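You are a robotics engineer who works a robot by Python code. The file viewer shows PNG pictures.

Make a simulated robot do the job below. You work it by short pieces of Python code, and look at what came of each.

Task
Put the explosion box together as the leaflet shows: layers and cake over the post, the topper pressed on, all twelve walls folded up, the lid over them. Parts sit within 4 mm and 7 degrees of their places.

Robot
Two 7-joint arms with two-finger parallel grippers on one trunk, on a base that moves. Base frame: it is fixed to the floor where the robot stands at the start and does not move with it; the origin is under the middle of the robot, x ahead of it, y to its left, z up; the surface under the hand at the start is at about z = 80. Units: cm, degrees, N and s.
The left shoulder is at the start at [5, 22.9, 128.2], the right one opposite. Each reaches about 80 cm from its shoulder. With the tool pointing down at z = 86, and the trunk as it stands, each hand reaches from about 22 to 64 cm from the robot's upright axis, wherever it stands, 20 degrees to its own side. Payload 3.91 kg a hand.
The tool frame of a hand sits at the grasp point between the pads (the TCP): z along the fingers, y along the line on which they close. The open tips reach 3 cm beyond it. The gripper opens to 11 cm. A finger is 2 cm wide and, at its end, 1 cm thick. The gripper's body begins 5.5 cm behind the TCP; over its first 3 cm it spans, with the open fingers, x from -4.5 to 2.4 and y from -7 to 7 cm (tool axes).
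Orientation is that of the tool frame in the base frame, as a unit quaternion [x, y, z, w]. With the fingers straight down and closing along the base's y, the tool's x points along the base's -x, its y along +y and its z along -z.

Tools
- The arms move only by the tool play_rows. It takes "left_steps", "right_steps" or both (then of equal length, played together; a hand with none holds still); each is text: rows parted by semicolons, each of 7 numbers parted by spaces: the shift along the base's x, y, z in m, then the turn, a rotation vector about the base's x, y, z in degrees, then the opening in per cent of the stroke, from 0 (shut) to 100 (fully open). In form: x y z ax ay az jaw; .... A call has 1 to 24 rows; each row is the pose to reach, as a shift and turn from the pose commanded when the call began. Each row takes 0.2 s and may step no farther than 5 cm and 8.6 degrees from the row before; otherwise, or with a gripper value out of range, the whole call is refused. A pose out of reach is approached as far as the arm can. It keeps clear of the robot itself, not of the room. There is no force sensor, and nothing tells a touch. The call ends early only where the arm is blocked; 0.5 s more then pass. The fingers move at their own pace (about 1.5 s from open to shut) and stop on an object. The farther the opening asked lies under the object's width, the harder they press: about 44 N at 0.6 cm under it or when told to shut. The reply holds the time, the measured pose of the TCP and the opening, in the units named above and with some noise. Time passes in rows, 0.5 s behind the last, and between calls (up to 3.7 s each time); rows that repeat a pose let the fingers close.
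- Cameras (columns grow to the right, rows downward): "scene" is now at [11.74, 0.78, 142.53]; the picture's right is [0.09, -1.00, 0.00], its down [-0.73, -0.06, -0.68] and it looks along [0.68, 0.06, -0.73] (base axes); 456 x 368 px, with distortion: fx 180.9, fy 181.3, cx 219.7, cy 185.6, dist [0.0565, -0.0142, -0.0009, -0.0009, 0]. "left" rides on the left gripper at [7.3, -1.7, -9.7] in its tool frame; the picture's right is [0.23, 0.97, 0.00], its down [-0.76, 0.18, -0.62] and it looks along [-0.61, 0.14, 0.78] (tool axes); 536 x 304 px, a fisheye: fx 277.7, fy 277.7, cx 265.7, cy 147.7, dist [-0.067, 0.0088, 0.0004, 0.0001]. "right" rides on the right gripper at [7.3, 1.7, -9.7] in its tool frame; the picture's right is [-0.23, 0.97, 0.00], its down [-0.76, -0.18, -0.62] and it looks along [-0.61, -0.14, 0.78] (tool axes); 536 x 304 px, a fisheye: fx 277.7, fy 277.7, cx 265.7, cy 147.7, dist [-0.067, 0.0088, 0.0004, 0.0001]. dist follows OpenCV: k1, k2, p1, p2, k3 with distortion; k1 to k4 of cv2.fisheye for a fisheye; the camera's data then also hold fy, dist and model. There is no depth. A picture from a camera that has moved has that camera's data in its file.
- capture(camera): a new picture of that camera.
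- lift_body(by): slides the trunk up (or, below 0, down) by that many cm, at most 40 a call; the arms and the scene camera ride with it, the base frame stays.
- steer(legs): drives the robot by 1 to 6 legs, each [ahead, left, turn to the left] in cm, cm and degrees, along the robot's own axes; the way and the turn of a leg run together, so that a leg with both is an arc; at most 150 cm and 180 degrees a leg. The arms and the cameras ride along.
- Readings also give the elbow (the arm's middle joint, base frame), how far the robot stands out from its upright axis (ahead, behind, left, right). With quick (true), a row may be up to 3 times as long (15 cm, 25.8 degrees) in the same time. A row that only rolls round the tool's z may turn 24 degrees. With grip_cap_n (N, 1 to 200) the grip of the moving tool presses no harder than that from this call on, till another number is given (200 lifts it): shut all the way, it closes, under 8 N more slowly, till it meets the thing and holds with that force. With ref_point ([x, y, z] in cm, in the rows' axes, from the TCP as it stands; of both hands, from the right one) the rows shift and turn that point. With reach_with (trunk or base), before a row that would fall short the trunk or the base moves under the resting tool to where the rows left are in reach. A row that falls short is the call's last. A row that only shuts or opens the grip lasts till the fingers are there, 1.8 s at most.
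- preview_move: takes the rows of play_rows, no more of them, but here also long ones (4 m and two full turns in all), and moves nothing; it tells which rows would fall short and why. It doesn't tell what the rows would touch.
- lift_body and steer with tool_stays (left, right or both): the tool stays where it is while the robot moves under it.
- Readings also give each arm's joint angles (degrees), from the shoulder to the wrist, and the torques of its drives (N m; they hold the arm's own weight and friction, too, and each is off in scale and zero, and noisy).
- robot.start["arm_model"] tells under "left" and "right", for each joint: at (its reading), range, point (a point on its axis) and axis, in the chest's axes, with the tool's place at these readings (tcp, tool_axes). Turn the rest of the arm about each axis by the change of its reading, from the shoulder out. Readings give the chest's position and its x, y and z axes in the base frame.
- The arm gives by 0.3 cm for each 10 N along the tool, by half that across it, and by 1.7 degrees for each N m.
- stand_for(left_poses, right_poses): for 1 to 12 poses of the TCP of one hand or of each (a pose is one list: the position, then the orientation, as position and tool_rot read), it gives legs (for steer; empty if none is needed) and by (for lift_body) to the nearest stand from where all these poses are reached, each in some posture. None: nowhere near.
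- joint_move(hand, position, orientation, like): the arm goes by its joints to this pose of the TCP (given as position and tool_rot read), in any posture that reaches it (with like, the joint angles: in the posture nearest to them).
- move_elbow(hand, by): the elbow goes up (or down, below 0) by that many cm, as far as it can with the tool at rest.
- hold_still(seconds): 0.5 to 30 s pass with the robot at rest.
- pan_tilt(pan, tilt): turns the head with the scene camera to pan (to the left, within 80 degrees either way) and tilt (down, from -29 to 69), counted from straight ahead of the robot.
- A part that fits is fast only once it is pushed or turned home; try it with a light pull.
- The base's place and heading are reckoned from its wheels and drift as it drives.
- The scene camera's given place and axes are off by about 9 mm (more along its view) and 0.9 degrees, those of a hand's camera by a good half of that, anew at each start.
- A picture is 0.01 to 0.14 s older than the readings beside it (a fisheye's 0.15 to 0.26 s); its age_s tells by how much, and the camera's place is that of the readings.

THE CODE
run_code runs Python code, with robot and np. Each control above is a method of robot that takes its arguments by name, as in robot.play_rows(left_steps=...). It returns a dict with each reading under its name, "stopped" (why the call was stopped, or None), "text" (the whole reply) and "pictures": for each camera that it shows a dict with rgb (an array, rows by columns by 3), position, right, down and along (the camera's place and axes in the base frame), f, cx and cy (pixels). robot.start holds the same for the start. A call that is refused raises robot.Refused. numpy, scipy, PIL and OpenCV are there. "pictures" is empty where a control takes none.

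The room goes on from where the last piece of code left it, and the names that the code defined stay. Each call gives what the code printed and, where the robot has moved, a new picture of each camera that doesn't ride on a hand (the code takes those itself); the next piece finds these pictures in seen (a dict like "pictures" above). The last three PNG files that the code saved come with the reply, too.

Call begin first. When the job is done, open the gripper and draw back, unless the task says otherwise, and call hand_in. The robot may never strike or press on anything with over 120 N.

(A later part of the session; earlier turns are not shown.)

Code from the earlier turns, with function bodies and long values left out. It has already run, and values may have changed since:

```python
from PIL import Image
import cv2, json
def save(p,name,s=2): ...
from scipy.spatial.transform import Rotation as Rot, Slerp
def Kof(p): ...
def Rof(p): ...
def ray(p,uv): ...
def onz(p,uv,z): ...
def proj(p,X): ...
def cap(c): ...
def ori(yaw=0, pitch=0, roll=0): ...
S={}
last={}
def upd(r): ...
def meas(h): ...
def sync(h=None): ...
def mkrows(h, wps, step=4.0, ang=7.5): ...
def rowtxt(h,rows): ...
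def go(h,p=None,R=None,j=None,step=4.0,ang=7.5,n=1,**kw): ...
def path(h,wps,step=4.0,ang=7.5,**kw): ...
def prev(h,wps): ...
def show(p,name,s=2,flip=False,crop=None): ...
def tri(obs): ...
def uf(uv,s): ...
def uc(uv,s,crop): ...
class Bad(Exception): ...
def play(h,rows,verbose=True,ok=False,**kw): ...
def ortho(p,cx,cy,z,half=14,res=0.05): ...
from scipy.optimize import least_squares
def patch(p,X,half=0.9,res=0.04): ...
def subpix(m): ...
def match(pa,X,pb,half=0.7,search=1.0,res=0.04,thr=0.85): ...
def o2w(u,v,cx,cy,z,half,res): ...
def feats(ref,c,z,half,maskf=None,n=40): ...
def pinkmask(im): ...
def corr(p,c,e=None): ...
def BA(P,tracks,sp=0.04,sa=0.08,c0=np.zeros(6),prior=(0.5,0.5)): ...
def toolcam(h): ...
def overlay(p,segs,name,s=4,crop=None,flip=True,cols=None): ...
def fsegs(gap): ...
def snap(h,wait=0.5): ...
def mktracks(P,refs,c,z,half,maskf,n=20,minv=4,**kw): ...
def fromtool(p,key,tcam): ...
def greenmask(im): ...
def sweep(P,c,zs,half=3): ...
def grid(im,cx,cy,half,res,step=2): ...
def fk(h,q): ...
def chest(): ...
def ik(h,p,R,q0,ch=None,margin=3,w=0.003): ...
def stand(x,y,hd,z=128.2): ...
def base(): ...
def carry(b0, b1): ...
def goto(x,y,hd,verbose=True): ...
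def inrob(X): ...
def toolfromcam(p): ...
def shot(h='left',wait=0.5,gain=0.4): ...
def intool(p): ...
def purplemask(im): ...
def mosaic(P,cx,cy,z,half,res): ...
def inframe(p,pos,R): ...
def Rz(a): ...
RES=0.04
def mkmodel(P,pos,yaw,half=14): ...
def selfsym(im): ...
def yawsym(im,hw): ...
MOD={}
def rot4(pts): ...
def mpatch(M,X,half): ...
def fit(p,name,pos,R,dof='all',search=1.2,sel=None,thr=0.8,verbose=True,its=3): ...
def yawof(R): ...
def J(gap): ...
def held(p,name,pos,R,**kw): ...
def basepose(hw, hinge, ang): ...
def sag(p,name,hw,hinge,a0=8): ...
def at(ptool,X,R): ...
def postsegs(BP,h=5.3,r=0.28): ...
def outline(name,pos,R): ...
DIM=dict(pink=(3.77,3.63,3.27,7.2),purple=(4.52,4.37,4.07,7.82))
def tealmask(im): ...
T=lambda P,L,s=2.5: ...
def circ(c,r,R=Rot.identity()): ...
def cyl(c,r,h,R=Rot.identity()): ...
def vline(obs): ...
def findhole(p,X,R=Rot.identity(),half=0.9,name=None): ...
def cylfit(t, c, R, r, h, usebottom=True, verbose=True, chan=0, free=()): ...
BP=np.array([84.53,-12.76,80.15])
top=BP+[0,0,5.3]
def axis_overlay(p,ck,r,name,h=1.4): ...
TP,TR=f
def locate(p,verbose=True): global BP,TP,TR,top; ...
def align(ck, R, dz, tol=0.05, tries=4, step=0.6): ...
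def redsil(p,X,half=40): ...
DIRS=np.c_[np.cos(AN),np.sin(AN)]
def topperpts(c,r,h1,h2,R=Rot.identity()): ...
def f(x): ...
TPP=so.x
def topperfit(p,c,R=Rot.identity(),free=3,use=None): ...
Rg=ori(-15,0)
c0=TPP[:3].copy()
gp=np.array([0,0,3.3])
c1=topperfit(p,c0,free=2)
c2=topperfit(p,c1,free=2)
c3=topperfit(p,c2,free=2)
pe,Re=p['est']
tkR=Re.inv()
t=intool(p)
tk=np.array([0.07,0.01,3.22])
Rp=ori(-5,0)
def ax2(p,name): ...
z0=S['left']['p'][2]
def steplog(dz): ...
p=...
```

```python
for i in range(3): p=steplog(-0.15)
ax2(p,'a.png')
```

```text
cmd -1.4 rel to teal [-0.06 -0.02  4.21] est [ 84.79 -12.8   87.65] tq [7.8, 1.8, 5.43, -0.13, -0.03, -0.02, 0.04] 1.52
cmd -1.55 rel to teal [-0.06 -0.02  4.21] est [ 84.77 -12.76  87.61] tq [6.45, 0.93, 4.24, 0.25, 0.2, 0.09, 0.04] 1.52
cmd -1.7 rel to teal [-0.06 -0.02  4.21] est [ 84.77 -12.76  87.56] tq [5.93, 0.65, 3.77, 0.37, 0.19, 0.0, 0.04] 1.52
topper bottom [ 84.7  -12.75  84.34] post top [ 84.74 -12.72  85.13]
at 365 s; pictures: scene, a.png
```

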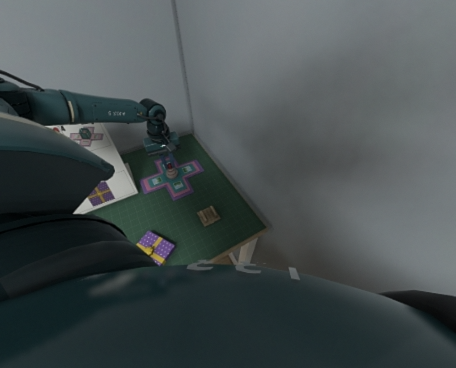

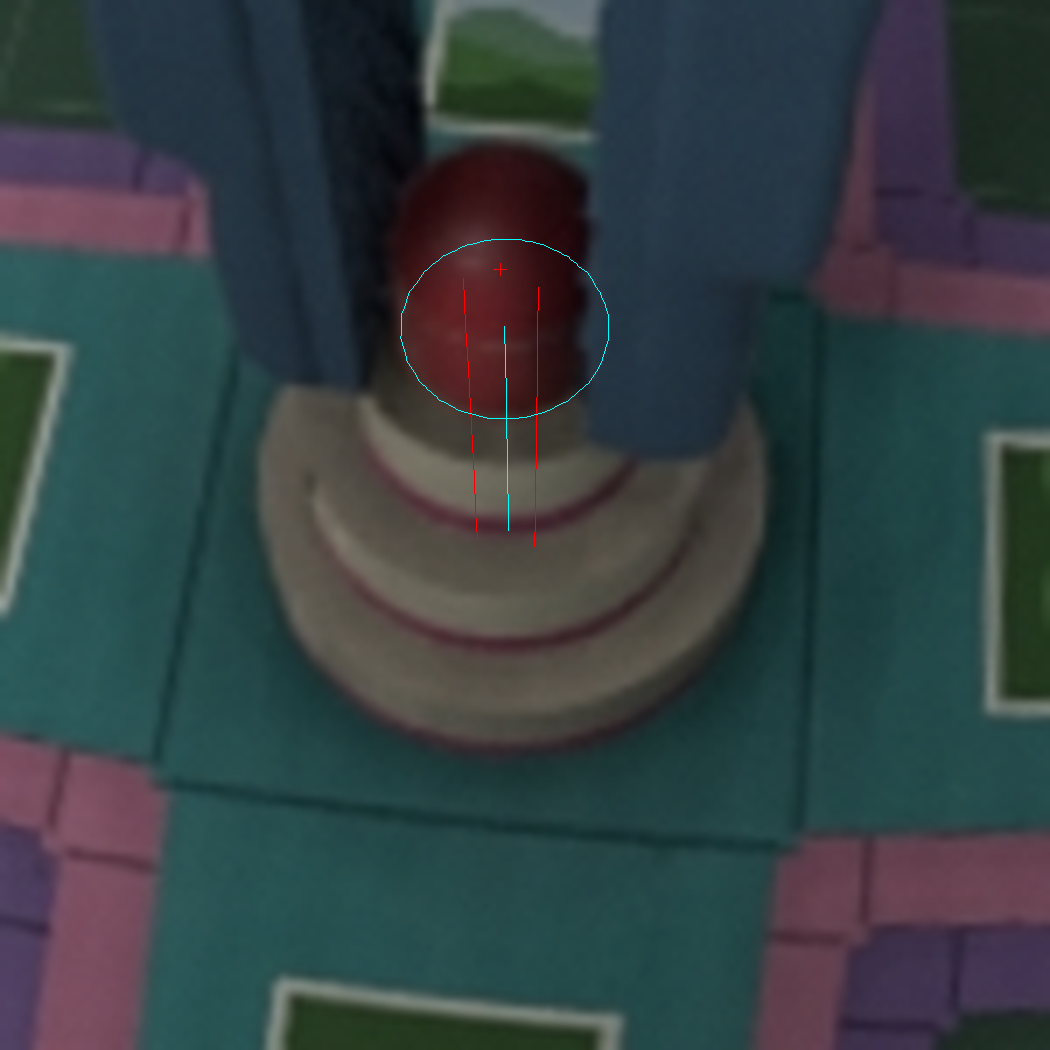

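```python
for i in range(2): p=steplog(-0.15)
for d in (0.4,0.35,0.2,0.2): p=steplog(d)
ax2(p,'a.png')
```

```text
cmd -1.85 rel to teal [-0.06 -0.01  4.21] est [ 84.74 -12.83  87.53] tq [5.13, 1.14, 3.2, -0.03, 0.0, 0.09, 0.05] 1.52
cmd -2.0 rel to teal [-0.05 -0.02  4.11] est [ 84.75 -12.78  87.44] tq [4.73, 0.76, 2.67, -0.19, -0.03, 0.09, 0.05] 1.52
cmd -1.6 rel to teal [-0.04 -0.02  4.11] est [ 84.75 -12.78  87.57] tq [6.68, 1.94, 4.51, -0.3, -0.01, 0.42, 0.01] 1.52
cmd -1.25 rel to teal [-0.04 -0.03  4.11] est [ 84.79 -12.7   87.63] tq [9.15, 1.45, 6.65, -0.12, 0.08, 0.17, 0.04] 1.52
cmd -1.05 rel to teal [-0.04 -0.03  4.11] est [ 84.74 -12.8   87.85] tq [9.26, 1.5, 6.84, 0.07, 0.08, 0.24, 0.01] 1.52
cmd -0.85 rel to teal [-0.04 -0.03  4.11] est [ 84.74 -12.76  88.07] tq [9.37, 1.76, 6.72, -0.04, 0.09, 0.21, 0.03] 1.52
topper bottom [ 84.68 -12.75  84.85] post top [ 84.69 -12.72  85.74]
at 373 s; pictures: scene, a.png
```

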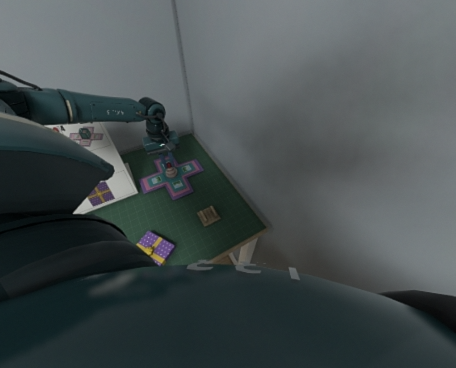

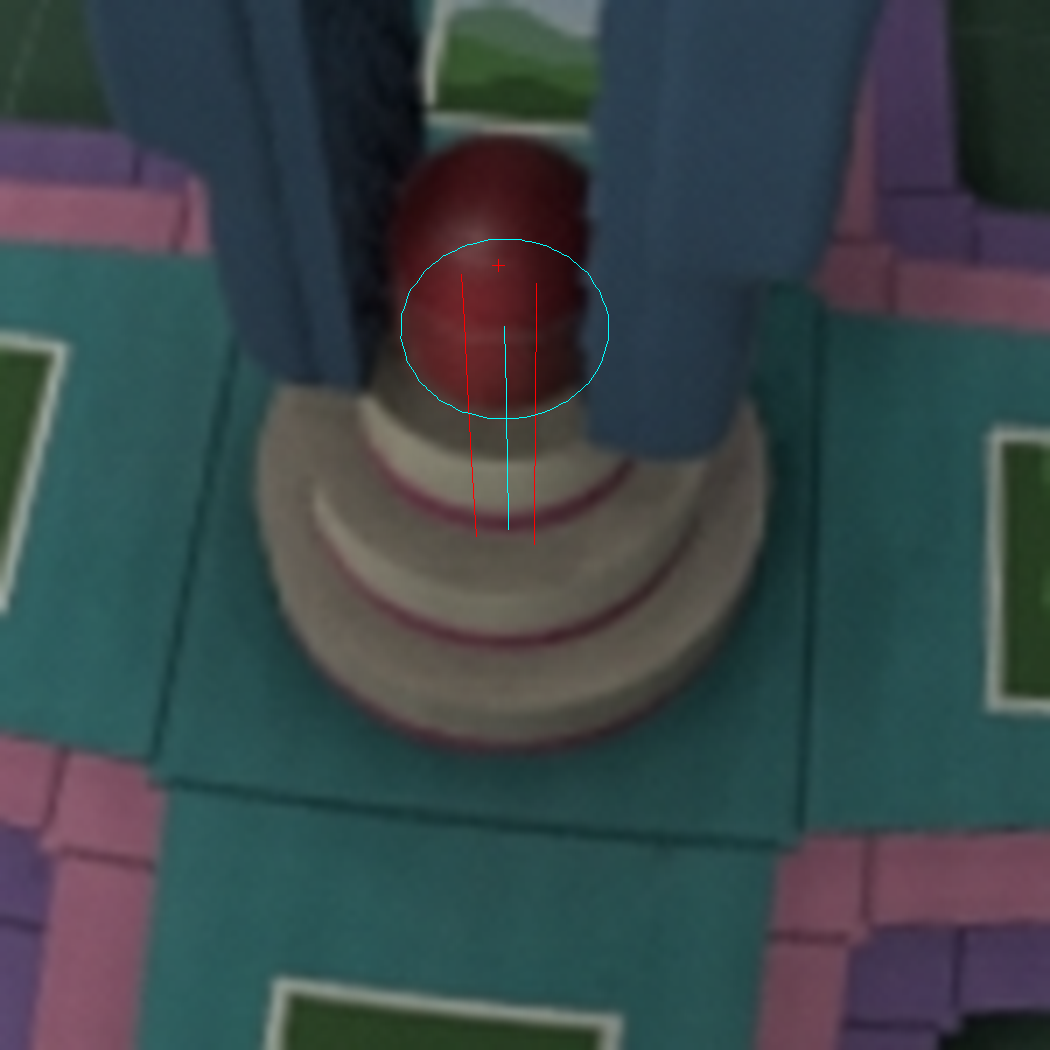

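```python
go('left',S['left']['p']+[0,0,0.4],step=0.2)
go('left',S['left']['p']+[-3.1,-2.7,0],step=0.3)
go('left',S['left']['p']+[0,0,-0.85],step=0.15); print(last['left_joint torques'])
go('left',j=J(3.2)); go('left',n=2)
go('left',S['left']['p']+[0,0,5],step=1.5)
go('left',[80,-15.5,95],ori(2,0),100)
TP=np.array([81.6,-15.45,80.3])
p=shot(); locate(p); fit(p,'teal',TP,TR)
overlay(p,outline('purple',BP,Rz(1.4))+outline('pink',BP+[0,0,0.1],Rz(1.6)),'b.png',4,crop=(130,0,420,200))
```

```text
left at [ 84.67 -12.76  88.57] err [-0.05 -0.13  0.11] ang [-0.11  0.   -0.27] gap 1.52 t 373.6
left at [ 81.79 -15.49  88.56] err [ 0.17 -0.16  0.1 ] ang [-0.11  0.   -0.39] gap 1.52 t 376.9
left at [ 81.67 -15.52  87.61] err [ 0.05 -0.19  0.  ] ang [-0.11  0.   -0.27] gap 1.52 t 378.5
[9.22, 1.52, 6.69, 0.4, -0.05, 0.15, 0.09]
left at [ 81.54 -15.43  87.61] err [-0.08 -0.1   0.  ] ang [-0.11  0.   -0.27] gap 3.2 t 379.0
left at [ 81.55 -15.42  87.61] err [-0.07 -0.09  0.  ] ang [-0.11  0.   -0.27] gap 3.2 t 379.5
left at [ 81.5  -15.53  92.68] err [-0.12 -0.2   0.07] ang [-0.23  0.01 -0.27] gap 3.2 t 380.7
left at [ 79.94 -15.78  94.82] err [-0.06 -0.28 -0.18] ang [-0.23 -0.   -0.05] gap 10.99 t 381.8
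teal n 20 res 0.07 pos [ 81.61 -15.57  80.33] ypr [1.88 0.   0.  ]
teal n 20 res 0.06 pos [ 81.61 -15.57  80.35] ypr [ 1.86  0.26 -0.12]
at 382 s; pictures: scene, b.png
```

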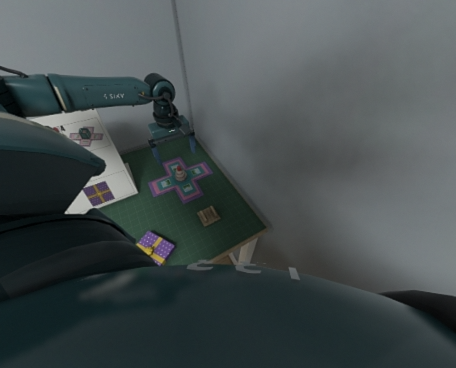

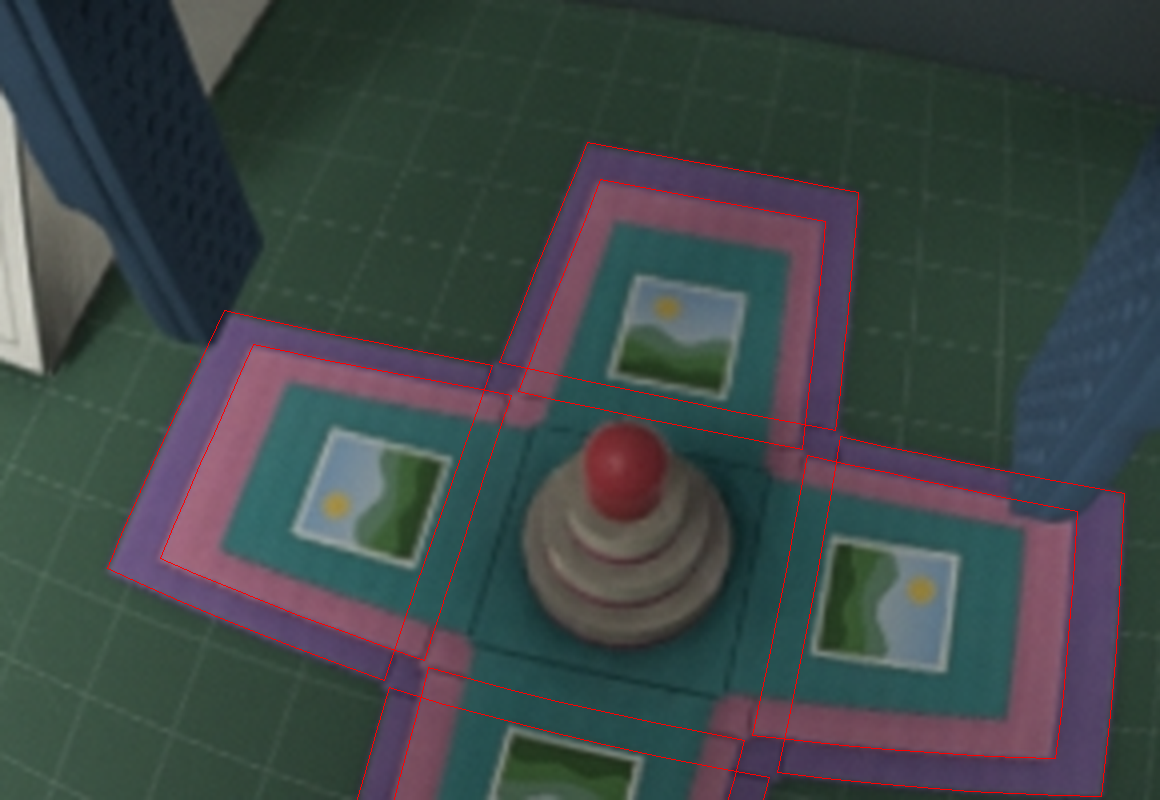

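```python
BOX=dict(teal=[TP.copy(),1.88],pink=[TP+[0,0.08,-0.1],1.6],purple=[TP+[-0.02,0.01,-0.2],1.4])
def wallsel(k):
    u=Rz(90*k).apply([1,0,0]); return lambda F:(F@u)>4
def wframe(name,k):
    c,yw=BOX[name]; R=Rz(yw+90*k); return c+R.apply([DIM[name][0],0,0]),R
def wpose(name,k,d,th,lean=0,inner=True,off=(0,0,0)):
    # hinge-side tip corner on the wall, d from the crease, wall at th; lean>0: hand leans over the box
    H,R=wframe(name,k); X=H+R.apply([d*np.cos(np.radians(th))+off[0],off[1],d*np.sin(np.radians(th))+off[2]])
    yw=BOX[name][1]+90*k
    Rt=ori(yw,lean) if inner else ori(yw+180,-lean)
    return at(np.array([1 if inner else -1,0,3.]),X,Rt),Rt
def tiprel(p,name,k,inner=True):
    pe,Re=p['est']; H,R=wframe(name,k); return R.inv().apply(pe+Re.apply([1 if inner else -1,0,3.])-H)
def relocate(p,name,sel=None,dof='xyz',verbose=False,**kw):
    c,yw=BOX[name]; f=fit(p,name,c,Rz(yw),dof,sel=sel,verbose=verbose,thr=0.7,**kw)
    if f is None: return False
    d=f[0]-c; dy=yawof(f[1])-yw
    for n in BOX: BOX[n][0]=BOX[n][0]+d; BOX[n][1]+=dy
    return True
name,k,d='teal',0,4.2
P_,R_=wpose(name,k,d,0,2,off=(0,0,2.5))
go('left',P_+[0,0,5],R_,J(6.0)); go('left',P_,R_); go('left',n=3)
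p=shot(); relocate(p,name,wallsel(k),verbose=True)
go('left',*wpose(name,k,d,0,2,off=(0,0,0.4)),step=0.7)
for i in range(6):
    p=shot(gain=0); relocate(p,name,wallsel(k)); print(S['left']['p'][2].round(2),tiprel(p,name,k),last['left_joint torques'][:4])
    if i<5: go('left',S['left']['p']+[0,0,-0.13],verbose=False)
show(p,'a.png',4,True,crop=(130,0,420,200))
```

```text
left at [ 89.87 -15.28  90.88] err [0.2  0.02 0.02] ang [0.08 0.17 0.07] gap 7.49 t 383.4
left at [ 89.72 -15.2   85.79] err [ 0.05  0.1  -0.07] ang [0.19 0.17 0.07] gap 6.01 t 384.6
left at [ 89.73 -15.21  85.83] err [ 0.06  0.09 -0.03] ang [0.19 0.17 0.07] gap 6.01 t 385.3
teal n 6 res 0.05 pos [ 81.62 -15.47  80.24] ypr [1.68 0.   0.  ]
left at [ 89.84 -15.19  83.67] err [ 0.16  0.04 -0.  ] ang [-0.14 -0.18 -0.19] gap 6.01 t 387.1
83.67 [4.21 0.04 0.44] [10.97, 2.44, 5.87, -0.47]
83.54 [4.21 0.03 0.33] [11.0, 2.71, 5.74, -0.44]
83.41 [ 4.15 -0.06  0.12] [11.31, 2.79, 5.88, -0.4]
83.28 [ 4.15 -0.06  0.02] [11.0, 2.73, 5.74, -0.42]
83.15 [ 4.15 -0.06 -0.04] [10.63, 2.3, 5.51, -0.22]
83.02 [ 4.15 -0.06 -0.05] [10.09, 2.25, 5.15, -0.2]
at 392 s; pictures: scene, a.png
```

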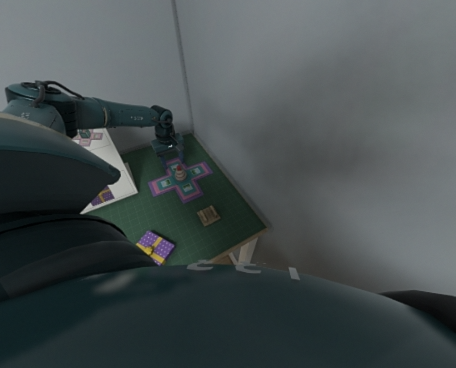

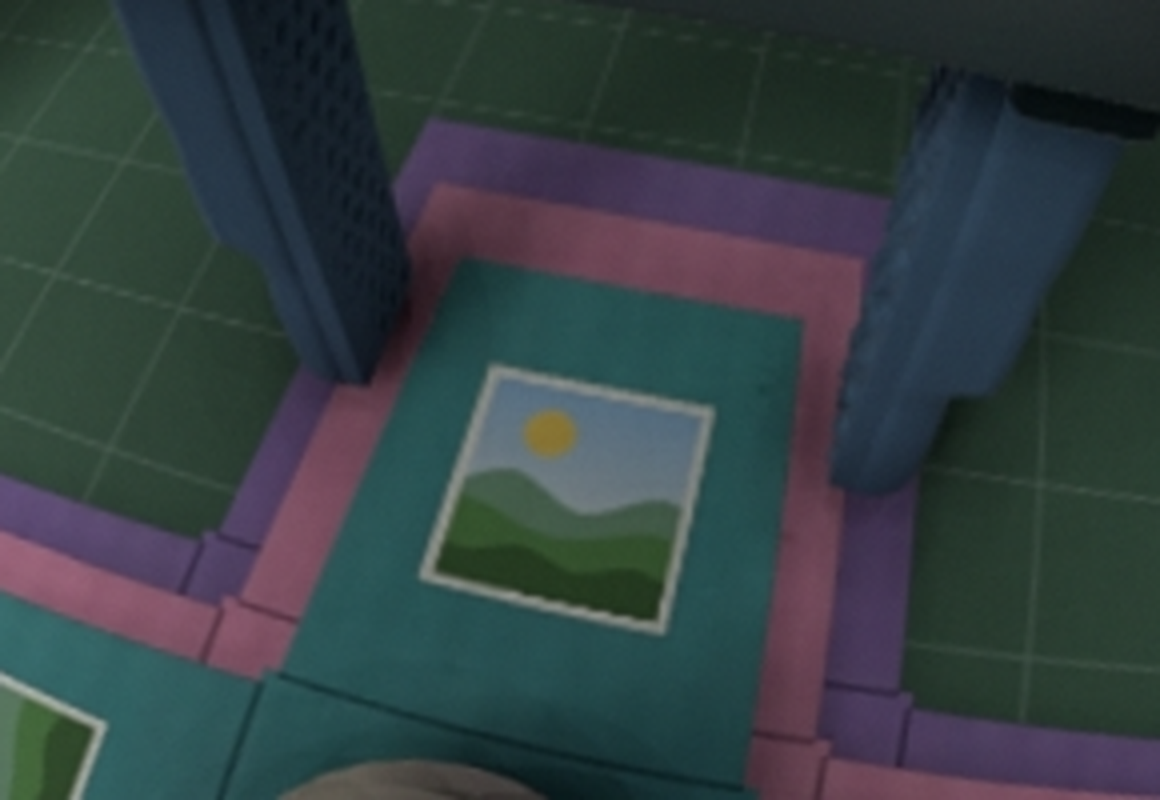

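```python
go('left',j=J(4.0),grip_cap_n=4); go('left',n=5)
p=shot(gain=0); relocate(p,name,wallsel(k)); tr=tiprel(p,name,k); print(tr); show(p,'a.png',4,True,crop=(130,0,420,200))
def wallpose(name,k,th):
    H,R=wframe(name,k); c,yw=BOX[name]; Rw=R*Rot.from_euler('y',-th,degrees=True)
    return H-Rw.apply([DIM[name][0],0,0]),Rw*Rz(-90*k)
def wallseg(name,k,th):
    h,w0,w1,L=DIM[name]; H,R=wframe(name,k); Rw=R*Rot.from_euler('y',-th,degrees=True)
    return H+Rw.apply([[0,w0,0],[L,w1,0],[L,-w1,0],[0,-w0,0],[0,w0,0]])
d=tr[0]
path('left',[(*wpose(name,k,d,th,2+th*0.5,off=(0,tr[1],-0.05)),None) for th in (1,3,6,9,12,15)])
p=shot(gain=0); overlay(p,[wallseg(name,k,15)]+[wallseg(name,1,0),wallseg(name,3,0)],'b.png',4,crop=(130,0,420,200))
```

```text
left at [ 89.7 -15.2  83.3] err [0.02 0.03 0.28] ang [-0.02 -0.18 -0.19] gap 5.14 t 393.7
left at [ 89.7 -15.2  83.3] err [0.02 0.03 0.28] ang [-0.02 -0.18 -0.19] gap 5.15 t 394.8
[ 4.31 -0.02 -0.04]
left at [ 89.23 -15.21  84.5 ] err [0.09 0.02 0.12] ang [ 0.02 -0.26 -0.22] gap 3.99 t 397.3
at 398 s; pictures: scene, a.png, b.png
```

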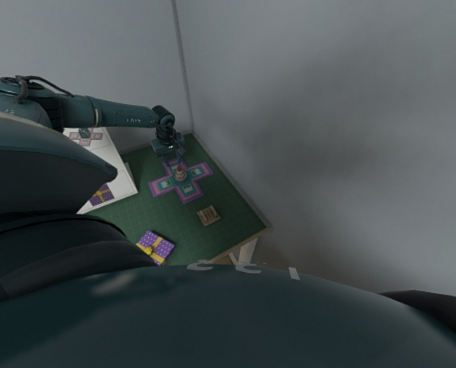

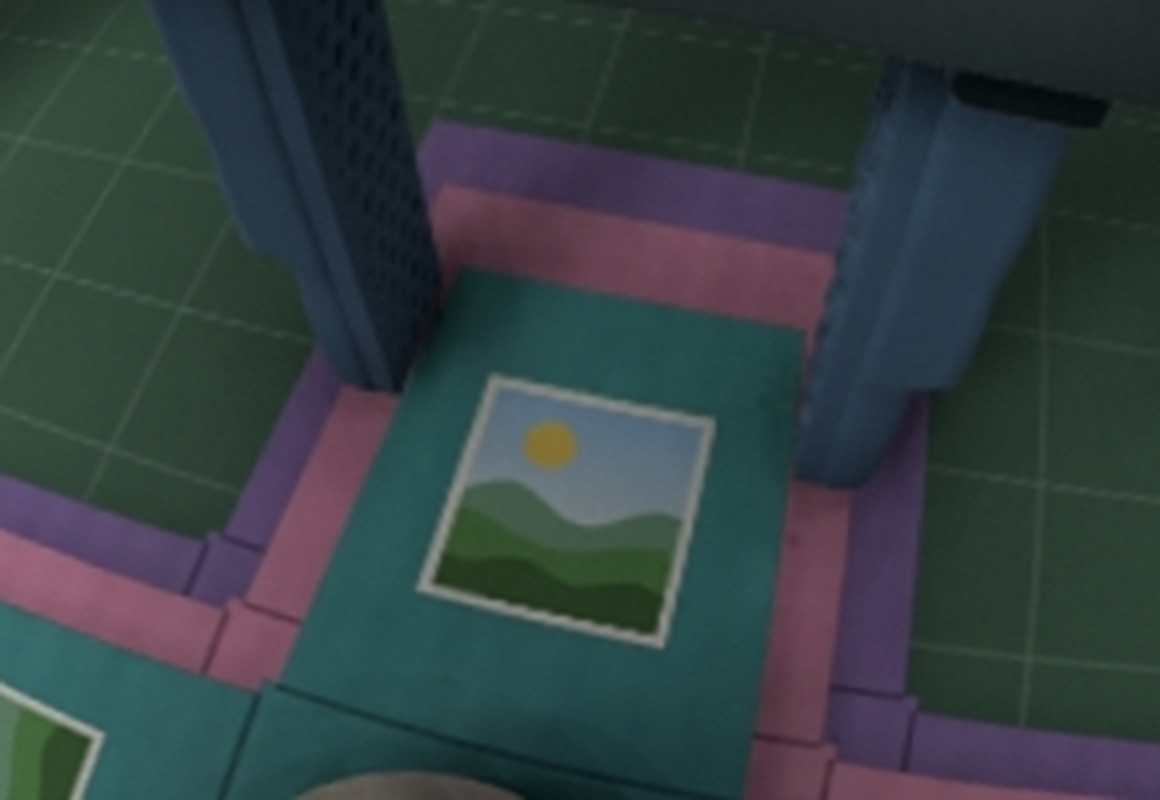

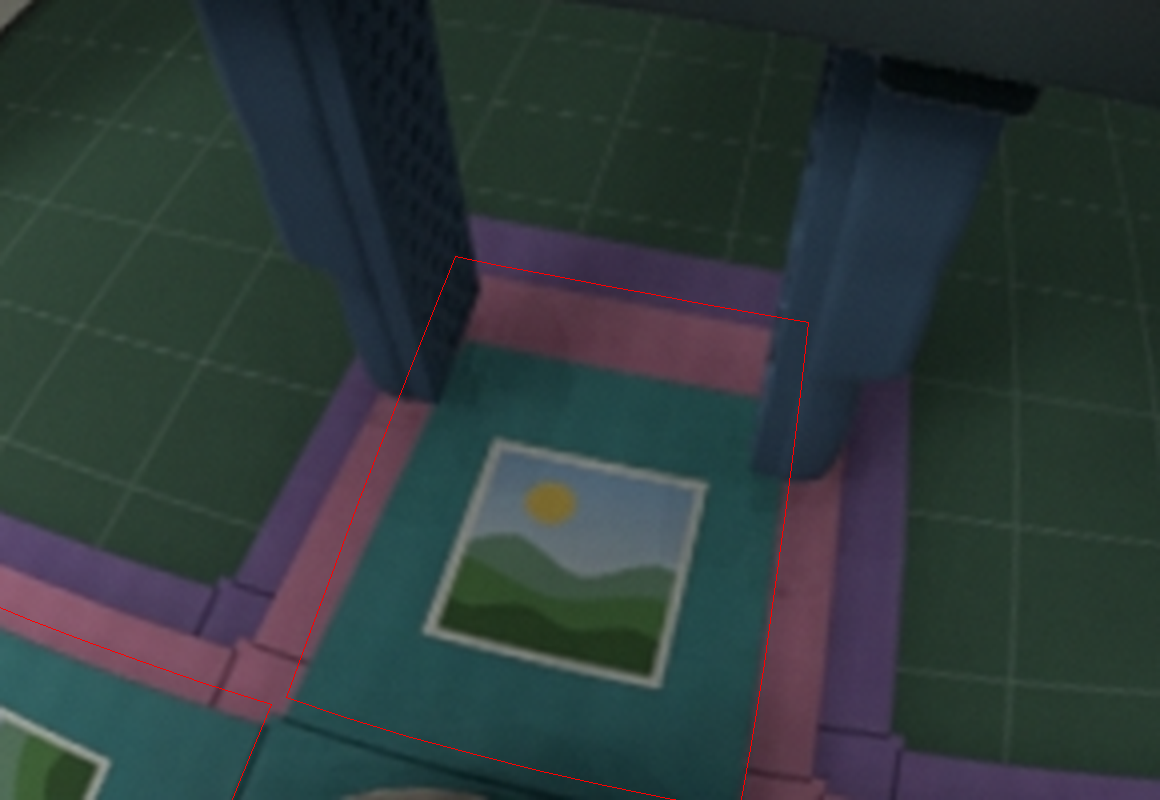

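```python
def wallang(p,name,k,th0,span=25,verbose=False):
    # best wall angle and shift by the wall's photo
    M=MOD[name]; h,w0,w1,L=DIM[name]; X=Rz(90*k).apply([h+L*0.5,0,0]); a=mpatch(M,X,2.1); best=[]
    for th in np.arange(th0-span,th0+span+.1,2.0):
        q=inframe(p,*wallpose(name,k,th)); m=cv2.matchTemplate(ortho(q,X[0],X[1],0,2.1+0.4,RES),a,cv2.TM_CCOEFF_NORMED)
        i,j=np.unravel_index(m.argmax(),m.shape); best.append((m.max(),th,-(i-10)*RES,-(j-10)*RES))
    return np.round(max(best),2)
def touch(name,k,d,lean,gap,press=0.25,inner=True):
    go('left',*wpose(name,k,d,0,lean,inner,off=(0,0,1.2)),J(gap),step=1.5,verbose=False); go('left',n=2,verbose=False)
    p=shot(); relocate(p,name,wallsel(k))
    go('left',*wpose(name,k,d,0,lean,inner,off=(0,0,0.3)),step=0.5,verbose=False)
    p=shot(gain=0); relocate(p,name,wallsel(k)); tr=tiprel(p,name,k,inner); t0=np.array(last['left_joint torques'])
    H,R=wframe(name,k)
    go('left',S['left']['p']+R.apply([d-tr[0],-tr[1],-tr[2]-0.05-press]),step=0.12,verbose=False)
    p=shot(gain=0); relocate(p,name,wallsel(k)); tr=tiprel(p,name,k,inner); print('touch',tr,'dtq',(np.array(last['left_joint torques'])-t0)[:4])
    return p,tr
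p,tr=touch(name,k,4.2,0,5.8,0.25)
ims=[p]
go('left',j=J(4.4),grip_cap_n=10,verbose=False); go('left',n=3)
p=shot(gain=0); ims.append(p); print(wallang(p,name,k,0,6))
for i in range(5):
    go('left',S['left']['p']+[0,0,0.15],step=0.08,verbose=False); p=shot(gain=0); ims.append(p)
    print(i,last['left_finger_gap'],tiprel(p,name,k),wallang(p,name,k,4,8),last['left_joint torques'][:4])
    if last['left_finger_gap']<4.7: break
def tile(ims,name,crop=(150,20,400,180),s=2.4,cols=3):
    A=[np.array(overlay(q,[],None,s,crop=crop)) for q in ims]
    while len(A)%cols: A.append(A[0]*0)
    Image.fromarray(np.vstack([np.hstack(A[i:i+cols]) for i in range(0,len(A),cols)])).save(name)
tile(ims,'a.png')
```

```text
touch [ 4.25 -0.   -0.04] dtq [-1.44 -0.95 -0.59  0.09]
left at [ 89.45 -15.34  83.24] err [ 0.04 -0.06  0.24] ang [ 0.   -0.11  0.  ] gap 5.1 t 404.5
[0.95 0.   0.   0.  ]
0 5.1 [ 4.26 -0.04  0.01] [0.95 0.   0.   0.  ] [10.73, 2.81, 5.63, -0.33]
1 5.11 [4.27 0.   0.09] [0.95 0.   0.   0.04] [11.06, 2.99, 5.85, -0.35]
2 5.08 [4.3  0.01 0.18] [0.95 2.   0.   0.04] [10.85, 2.81, 5.76, -0.46]
3 5.12 [ 4.25 -0.01  0.39] [ 0.95  6.   -0.28  0.  ] [11.1, 2.44, 5.72, -0.41]
4 5.12 [ 4.24 -0.02  0.56] [ 0.95  6.   -0.32  0.  ] [10.91, 2.49, 5.73, -0.36]
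at 411 s; pictures: scene, a.png
```

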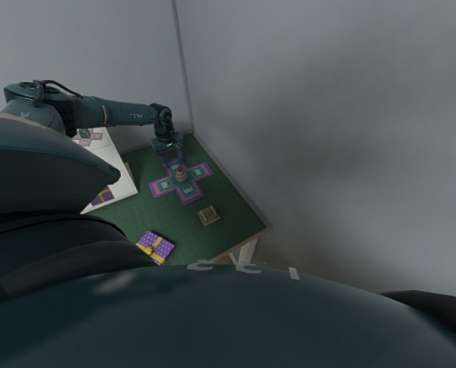

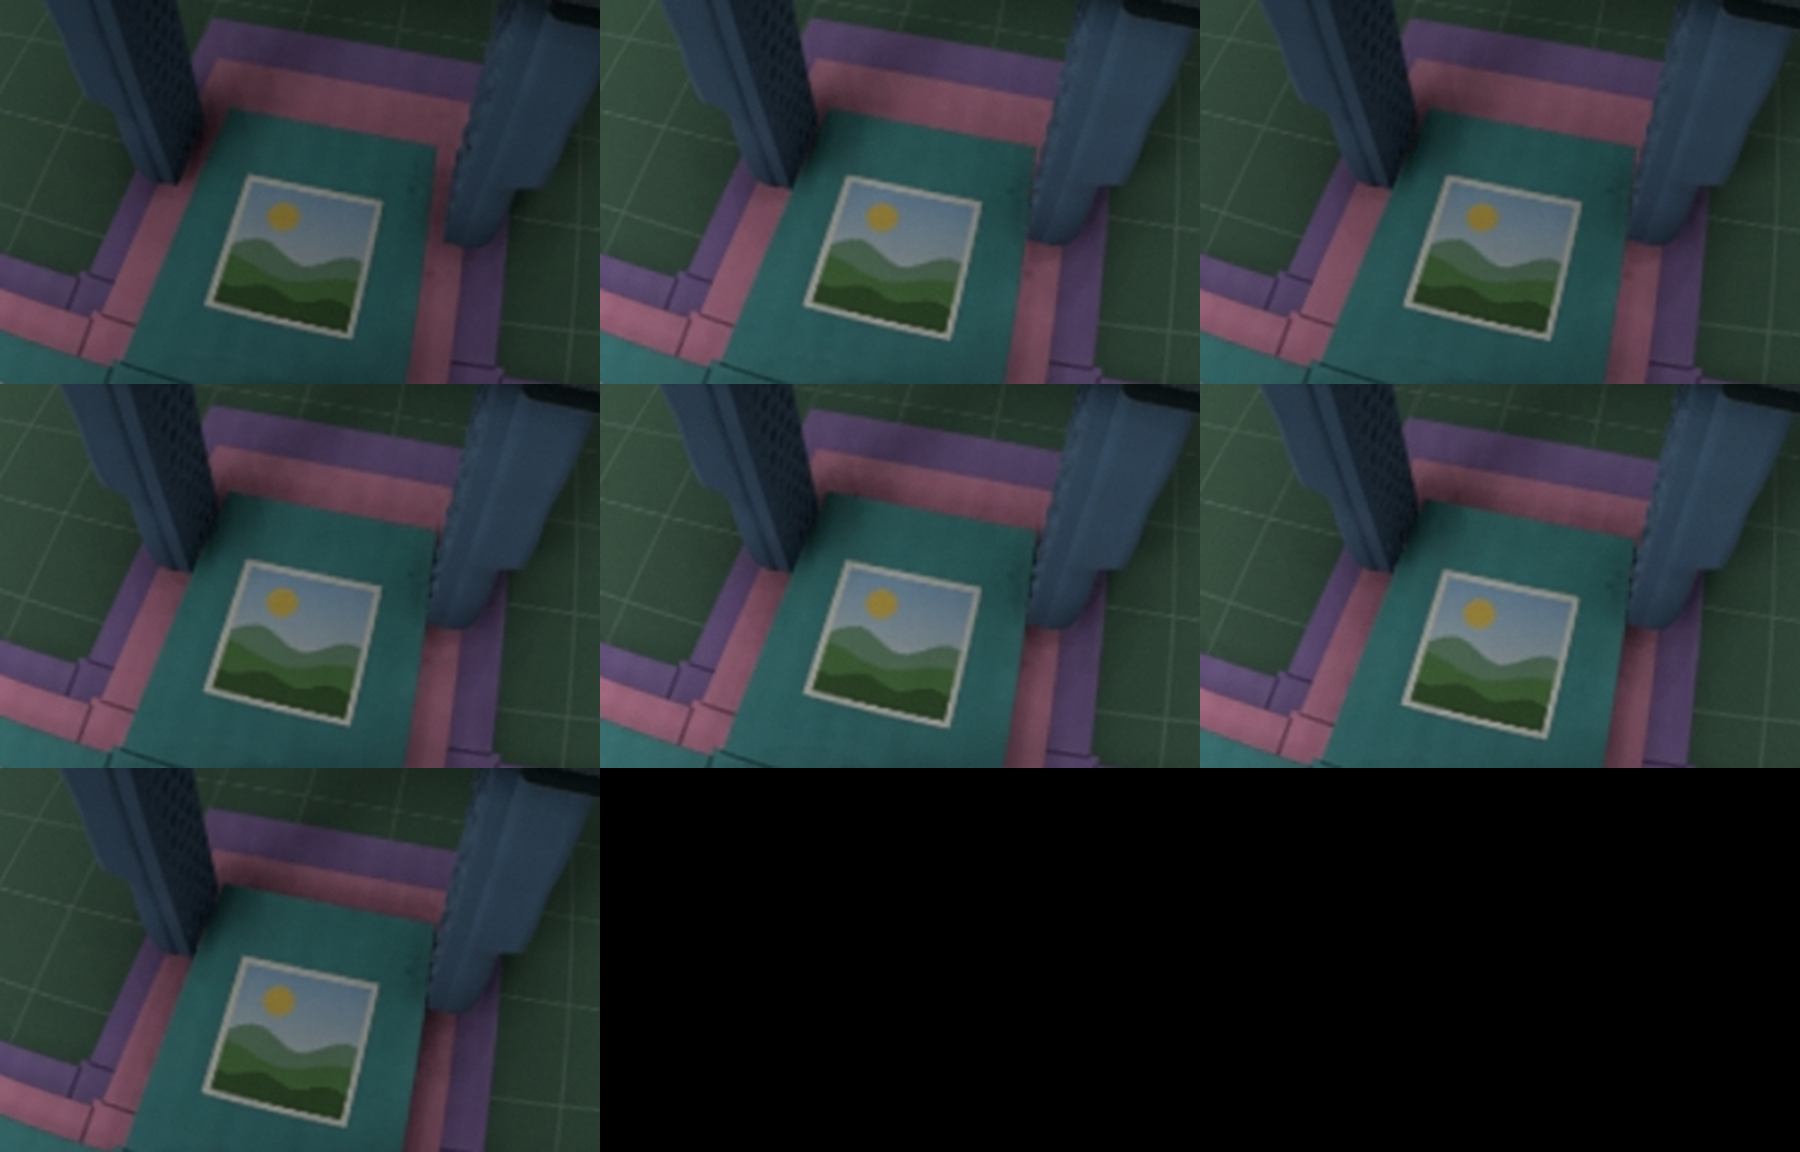

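```python
for n_ in BOX: BOX[n_][0]=BOX[n_][0]+[-0.3,0,0]
tr=tiprel(p,name,k); d=np.hypot(tr[0],tr[2]); print(d); ims=[]
for th in (12,18,24,30):
    go('left',*wpose(name,k,d,th,0,off=(0,0,0)),step=0.15,verbose=False); p=shot(gain=0); ims.append(p)
    print(th,last['left_finger_gap'],tiprel(p,name,k),wallang(p,name,k,th,12),last['left_joint torques'][:4])
    if last['left_finger_gap']<4.7: break
tile(ims,'a.png',crop=(120,0,420,180),s=2.6,cols=2)
```

```text
4.573819190958666
12 4.46 [ 4.42 -0.03  0.97] [ 0.39  0.   -0.4   0.  ] [10.78, 2.45, 5.8, -0.32]
at 412 s; pictures: scene, a.png
```

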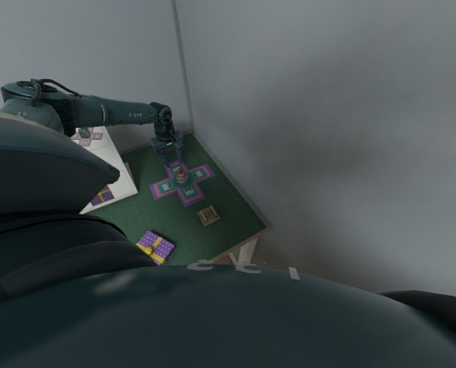

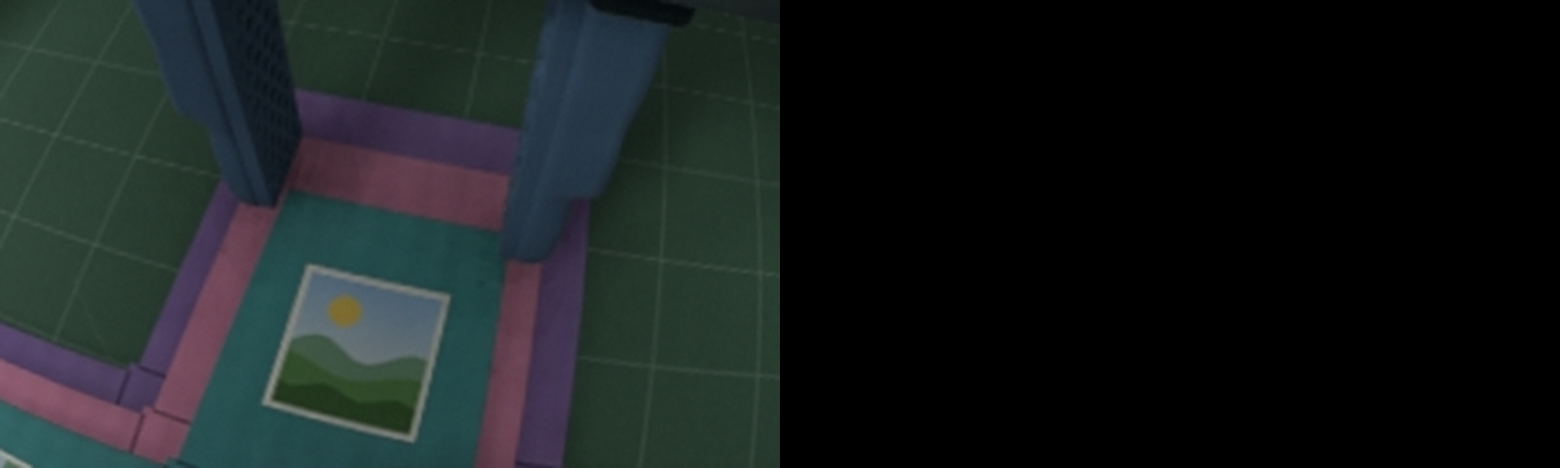

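```python
go('left',S['left']['p']+[0,0,3],j=J(6),step=1.5,verbose=False)
go('left',[80,-15.5,95],ori(2,0),100,verbose=False)
def survey(show_=True):
    p=shot(); c,yw=BOX['teal']; f=fit(p,'teal',c,Rz(yw),'xyz',search=1.6); d=f[0]-c; dy=yawof(f[1])-yw
    for n in BOX: BOX[n][0]=BOX[n][0]+d; BOX[n][1]+=dy
    return p
p=survey()
def boxsegs(): return sum([outline(n,BOX[n][0],Rz(BOX[n][1])) for n in ('pink','purple')],[])
overlay(p,boxsegs(),'a.png',4,crop=(130,0,420,200))
def wpose(name,k,d,th,lean=0,inner=True,off=(0,0,0),cs=1):
    # cs=1: hinge-side tip corner, cs=-1: outer tip corner
    H,R=wframe(name,k); X=H+R.apply([d*np.cos(np.radians(th))+off[0],off[1],d*np.sin(np.radians(th))+off[2]])
    yw=BOX[name][1]+90*k
    Rt=ori(yw,lean) if inner else ori(yw+180,-lean)
    return at(np.array([cs*(1 if inner else -1),0,3.]),X,Rt),Rt
def tiprel(p,name,k,inner=True,cs=1):
    pe,Re=p['est']; H,R=wframe(name,k); return R.inv().apply(pe+Re.apply([cs*(1 if inner else -1),0,3.])-H)
def feel(name,k,d,lean,gap,inner,cs,n=5,dz=0.12):
    P_,R_=wpose(name,k,d,0,lean,inner,(0,0,1.2),cs)
    go('left',P_,R_,J(gap),step=1.5,verbose=False); go('left',n=2,verbose=False)
    p=shot(); relocate(p,name,wallsel(k),verbose=True)
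    go('left',*wpose(name,k,d,0,lean,inner,(0,0,0.25),cs),step=0.5,verbose=False)
    for i in range(n):
        p=shot(gain=0); relocate(p,name,wallsel(k)); tr=tiprel(p,name,k,inner,cs); print(S['left']['p'][2].round(2),tr,last['left_joint torques'][:4])
        H,R=wframe(name,k)
        if i<n-1: go('left',S['left']['p']+R.apply([0,-tr[1] if i==0 else 0,-dz]),verbose=False)
    return p,tr
k=2
P_,R_=wpose(name,k,5.3,0,-30,False,(0,0,7),-1); go('left',P_,R_,J(5.8))
p,tr=feel(name,k,5.3,-30,5.8,False,-1,6)
show(p,'b.png',4,True,crop=(130,0,420,200))
```

```text
teal n 18 res 0.07 pos [ 79.83 -15.51  80.36] ypr [0.94 0.   0.  ]
left at [ 70.88 -15.6   90.33] err [-0.05  0.06 -0.13] ang [ 0.18 -0.02  0.17] gap 9.2 t 416.3
teal n 6 res 0.05 pos [ 79.74 -15.53  80.29] ypr [0.9 0.  0. ]
83.63 [ 5.4  -0.01  0.36] [8.69, 2.11, 5.55, 1.9]
83.51 [ 5.39 -0.03  0.24] [8.91, 2.06, 5.23, 1.96]
83.39 [ 5.42 -0.    0.1 ] [8.68, 1.96, 5.41, 1.83]
83.27 [ 5.42 -0.03 -0.02] [8.98, 1.06, 5.11, 1.68]
83.15 [ 5.42 -0.03 -0.03] [8.2, 1.11, 4.85, 1.77]
83.03 [ 5.4  -0.03 -0.05] [7.68, 0.71, 4.53, 1.67]
at 427 s; pictures: scene, a.png, b.png
```

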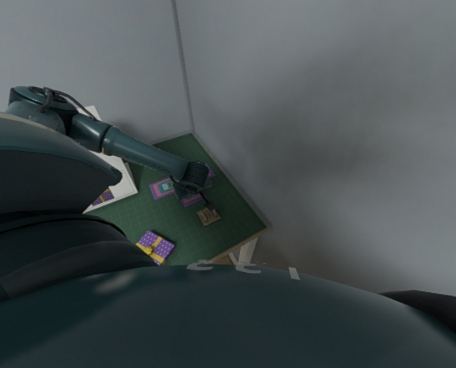

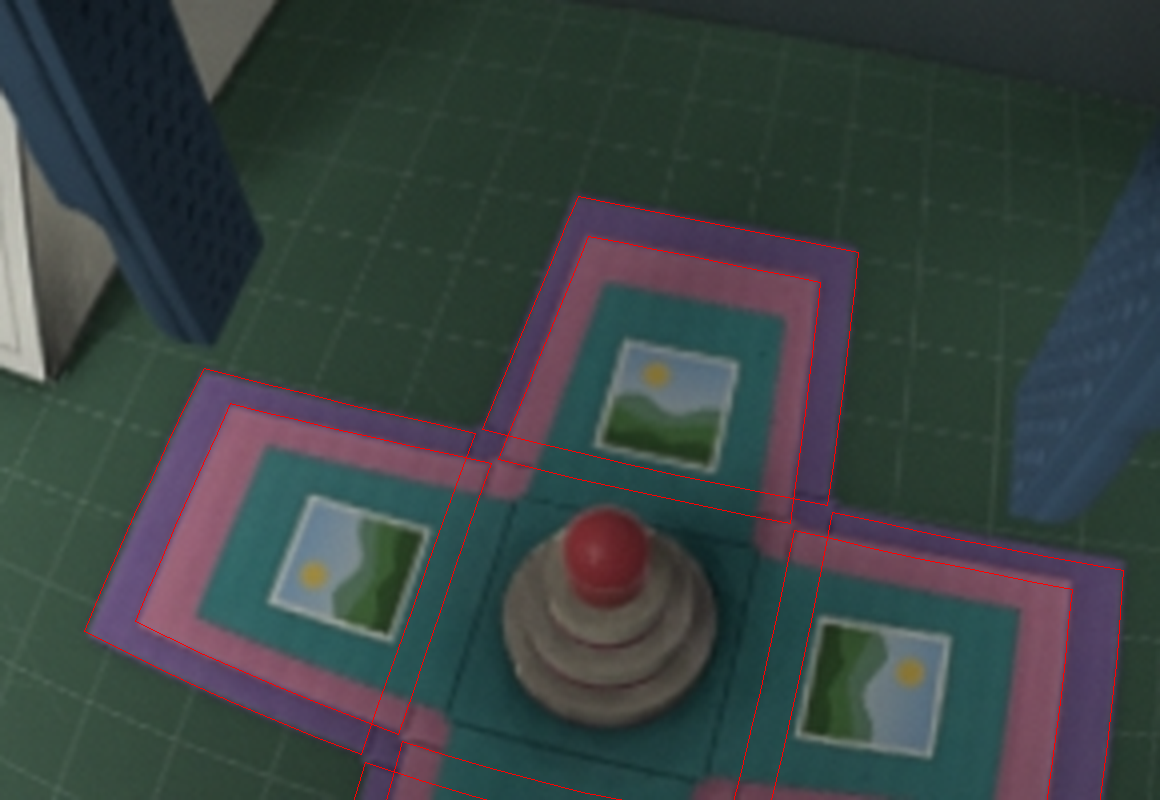

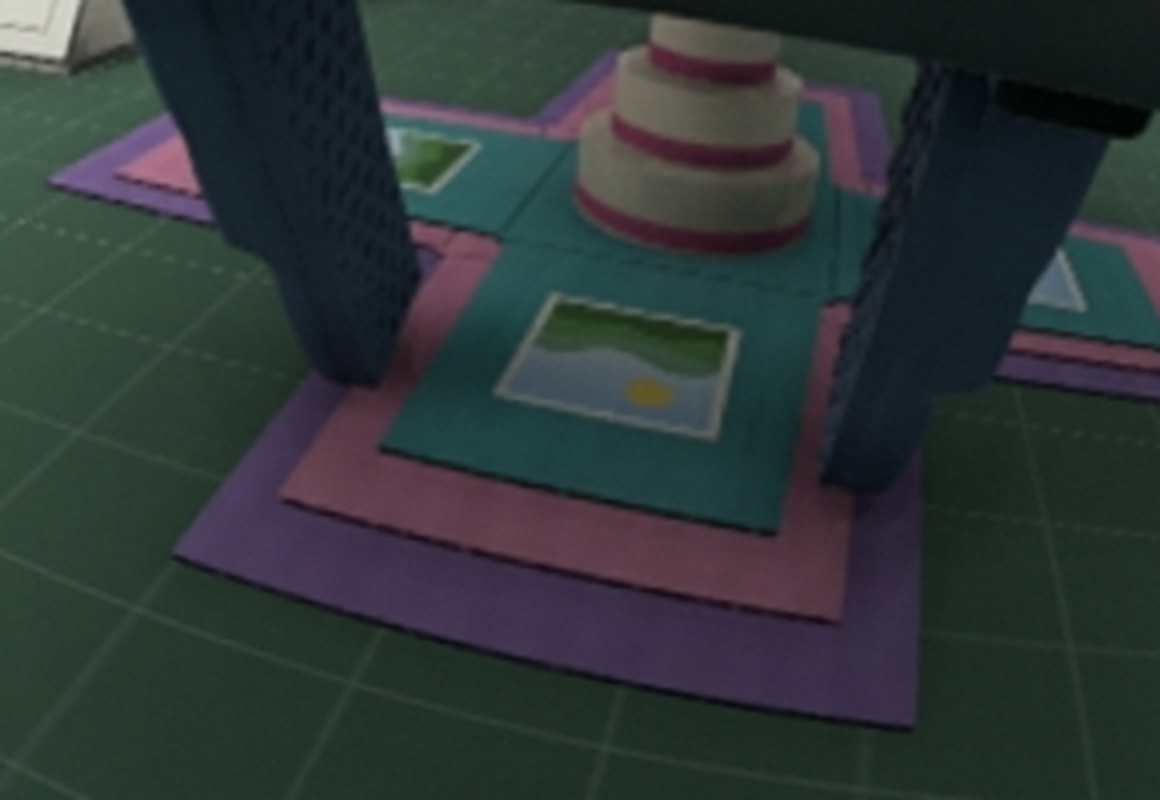

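```python
go('left',S['left']['p']+[0,0,0.1],verbose=False)
go('left',j=J(4.3),grip_cap_n=3,verbose=False); go('left',n=4)
p=shot(gain=0); ims=[p]; print(wallang(p,name,k,0,6)); relocate(p,name,wallsel(k)); tr=tiprel(p,name,k,False,-1); print(tr); d=tr[0]
for th in (2,5,8,12,18):
    go('left',*wpose(name,k,d,th,-30,False,(0,tr[1],-0.04),-1),step=0.12,verbose=False); p=shot(gain=0); ims.append(p)
    print(th,last['left_finger_gap'],tiprel(p,name,k,False,-1),wallang(p,name,k,th,10))
    if last['left_finger_gap']<4.7: break
tile(ims,'a.png')
```

```text
left at [ 70.79 -15.55  83.31] err [-0.05  0.13  0.18] ang [ 0.01  0.09 -0.06] gap 5.04 t 429.3
[0.91 0.   0.24 0.  ]
[ 5.67  0.02 -0.05]
2 5.03 [5.65 0.04 0.21] [0.92 2.   0.2  0.  ]
5 5.03 [5.65 0.04 0.44] [ 0.93  5.    0.12 -0.04]
8 5.02 [5.64 0.04 0.79] [0.9  8.   0.28 0.  ]
12 4.98 [5.54 0.   1.1 ] [ 0.84 12.    0.36  0.  ]
18 4.19 [5.36 0.08 1.78] [ 0.75  8.   -0.36 -0.08]
at 438 s; pictures: scene, a.png
```

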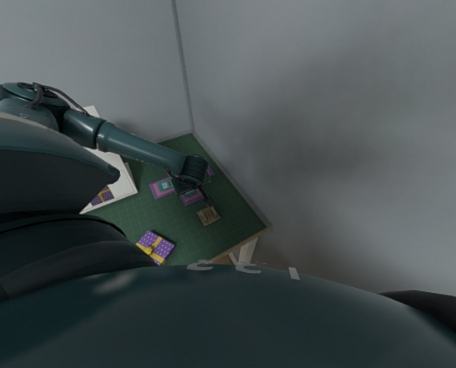

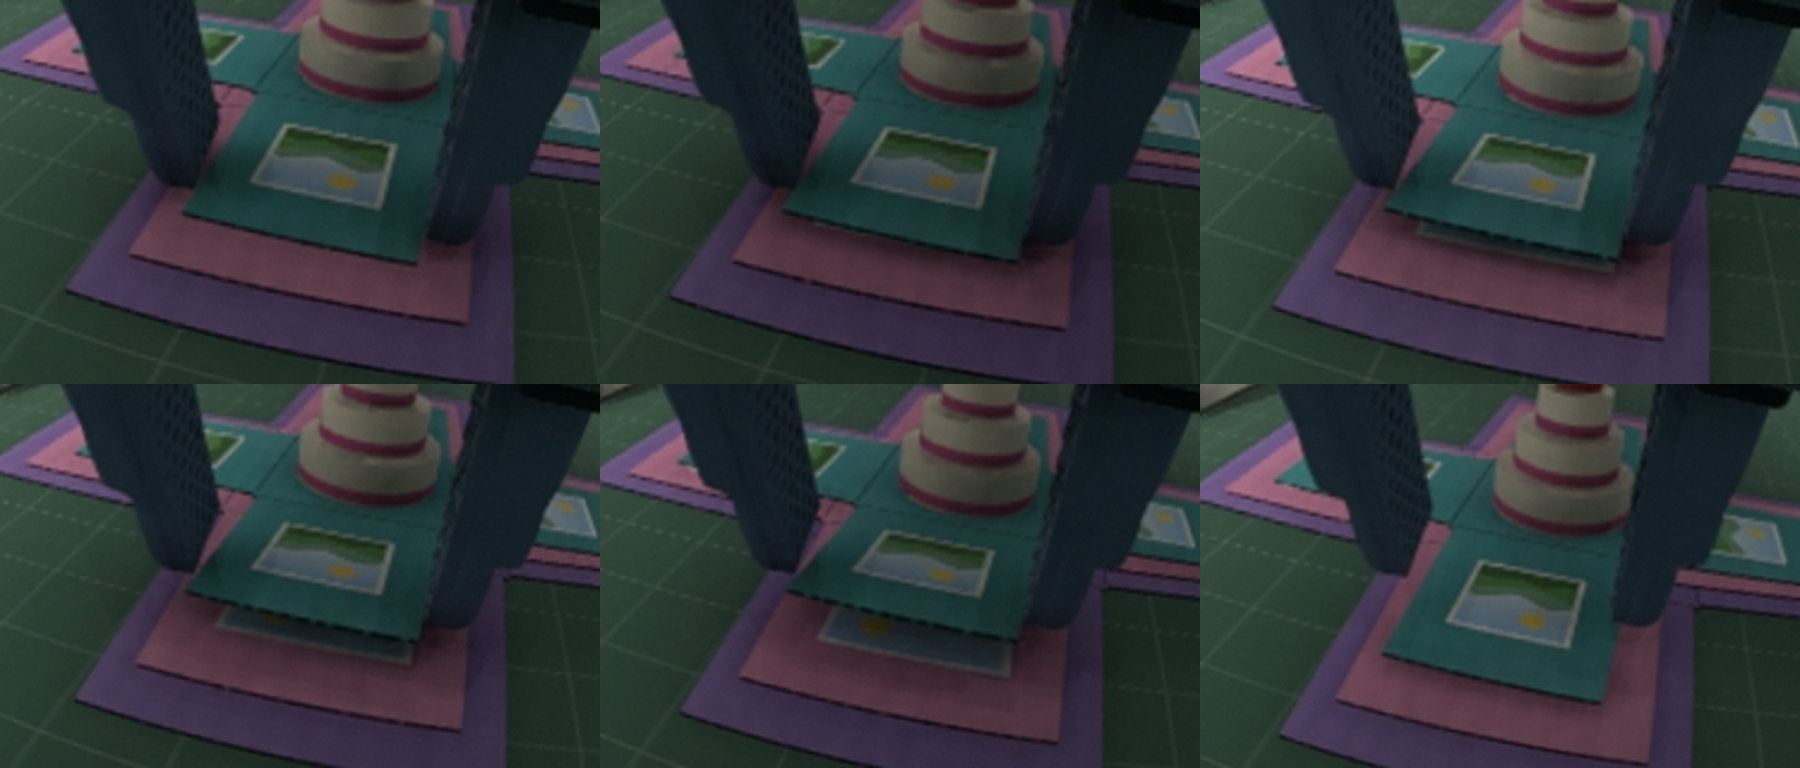

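```python
go('left',S['left']['p']+[-2,0,2],j=J(9),step=1.5,verbose=False); go('left',n=3,verbose=False)
p=shot(); print(relocate(p,name,lambda F:F[:,0]>-4,verbose=True,search=1.5)); print(wallang(p,name,k,6,8))
overlay(p,[wallseg(name,k,0)]+boxsegs(),'a.png',5,crop=(130,20,420,200))
```

```text
teal n 8 res 0.09 pos [ 80.4  -15.67  80.37] ypr [0.17 0.   0.  ]
True
[0.97 0.   0.04 0.  ]
at 440 s; pictures: scene, a.png
```

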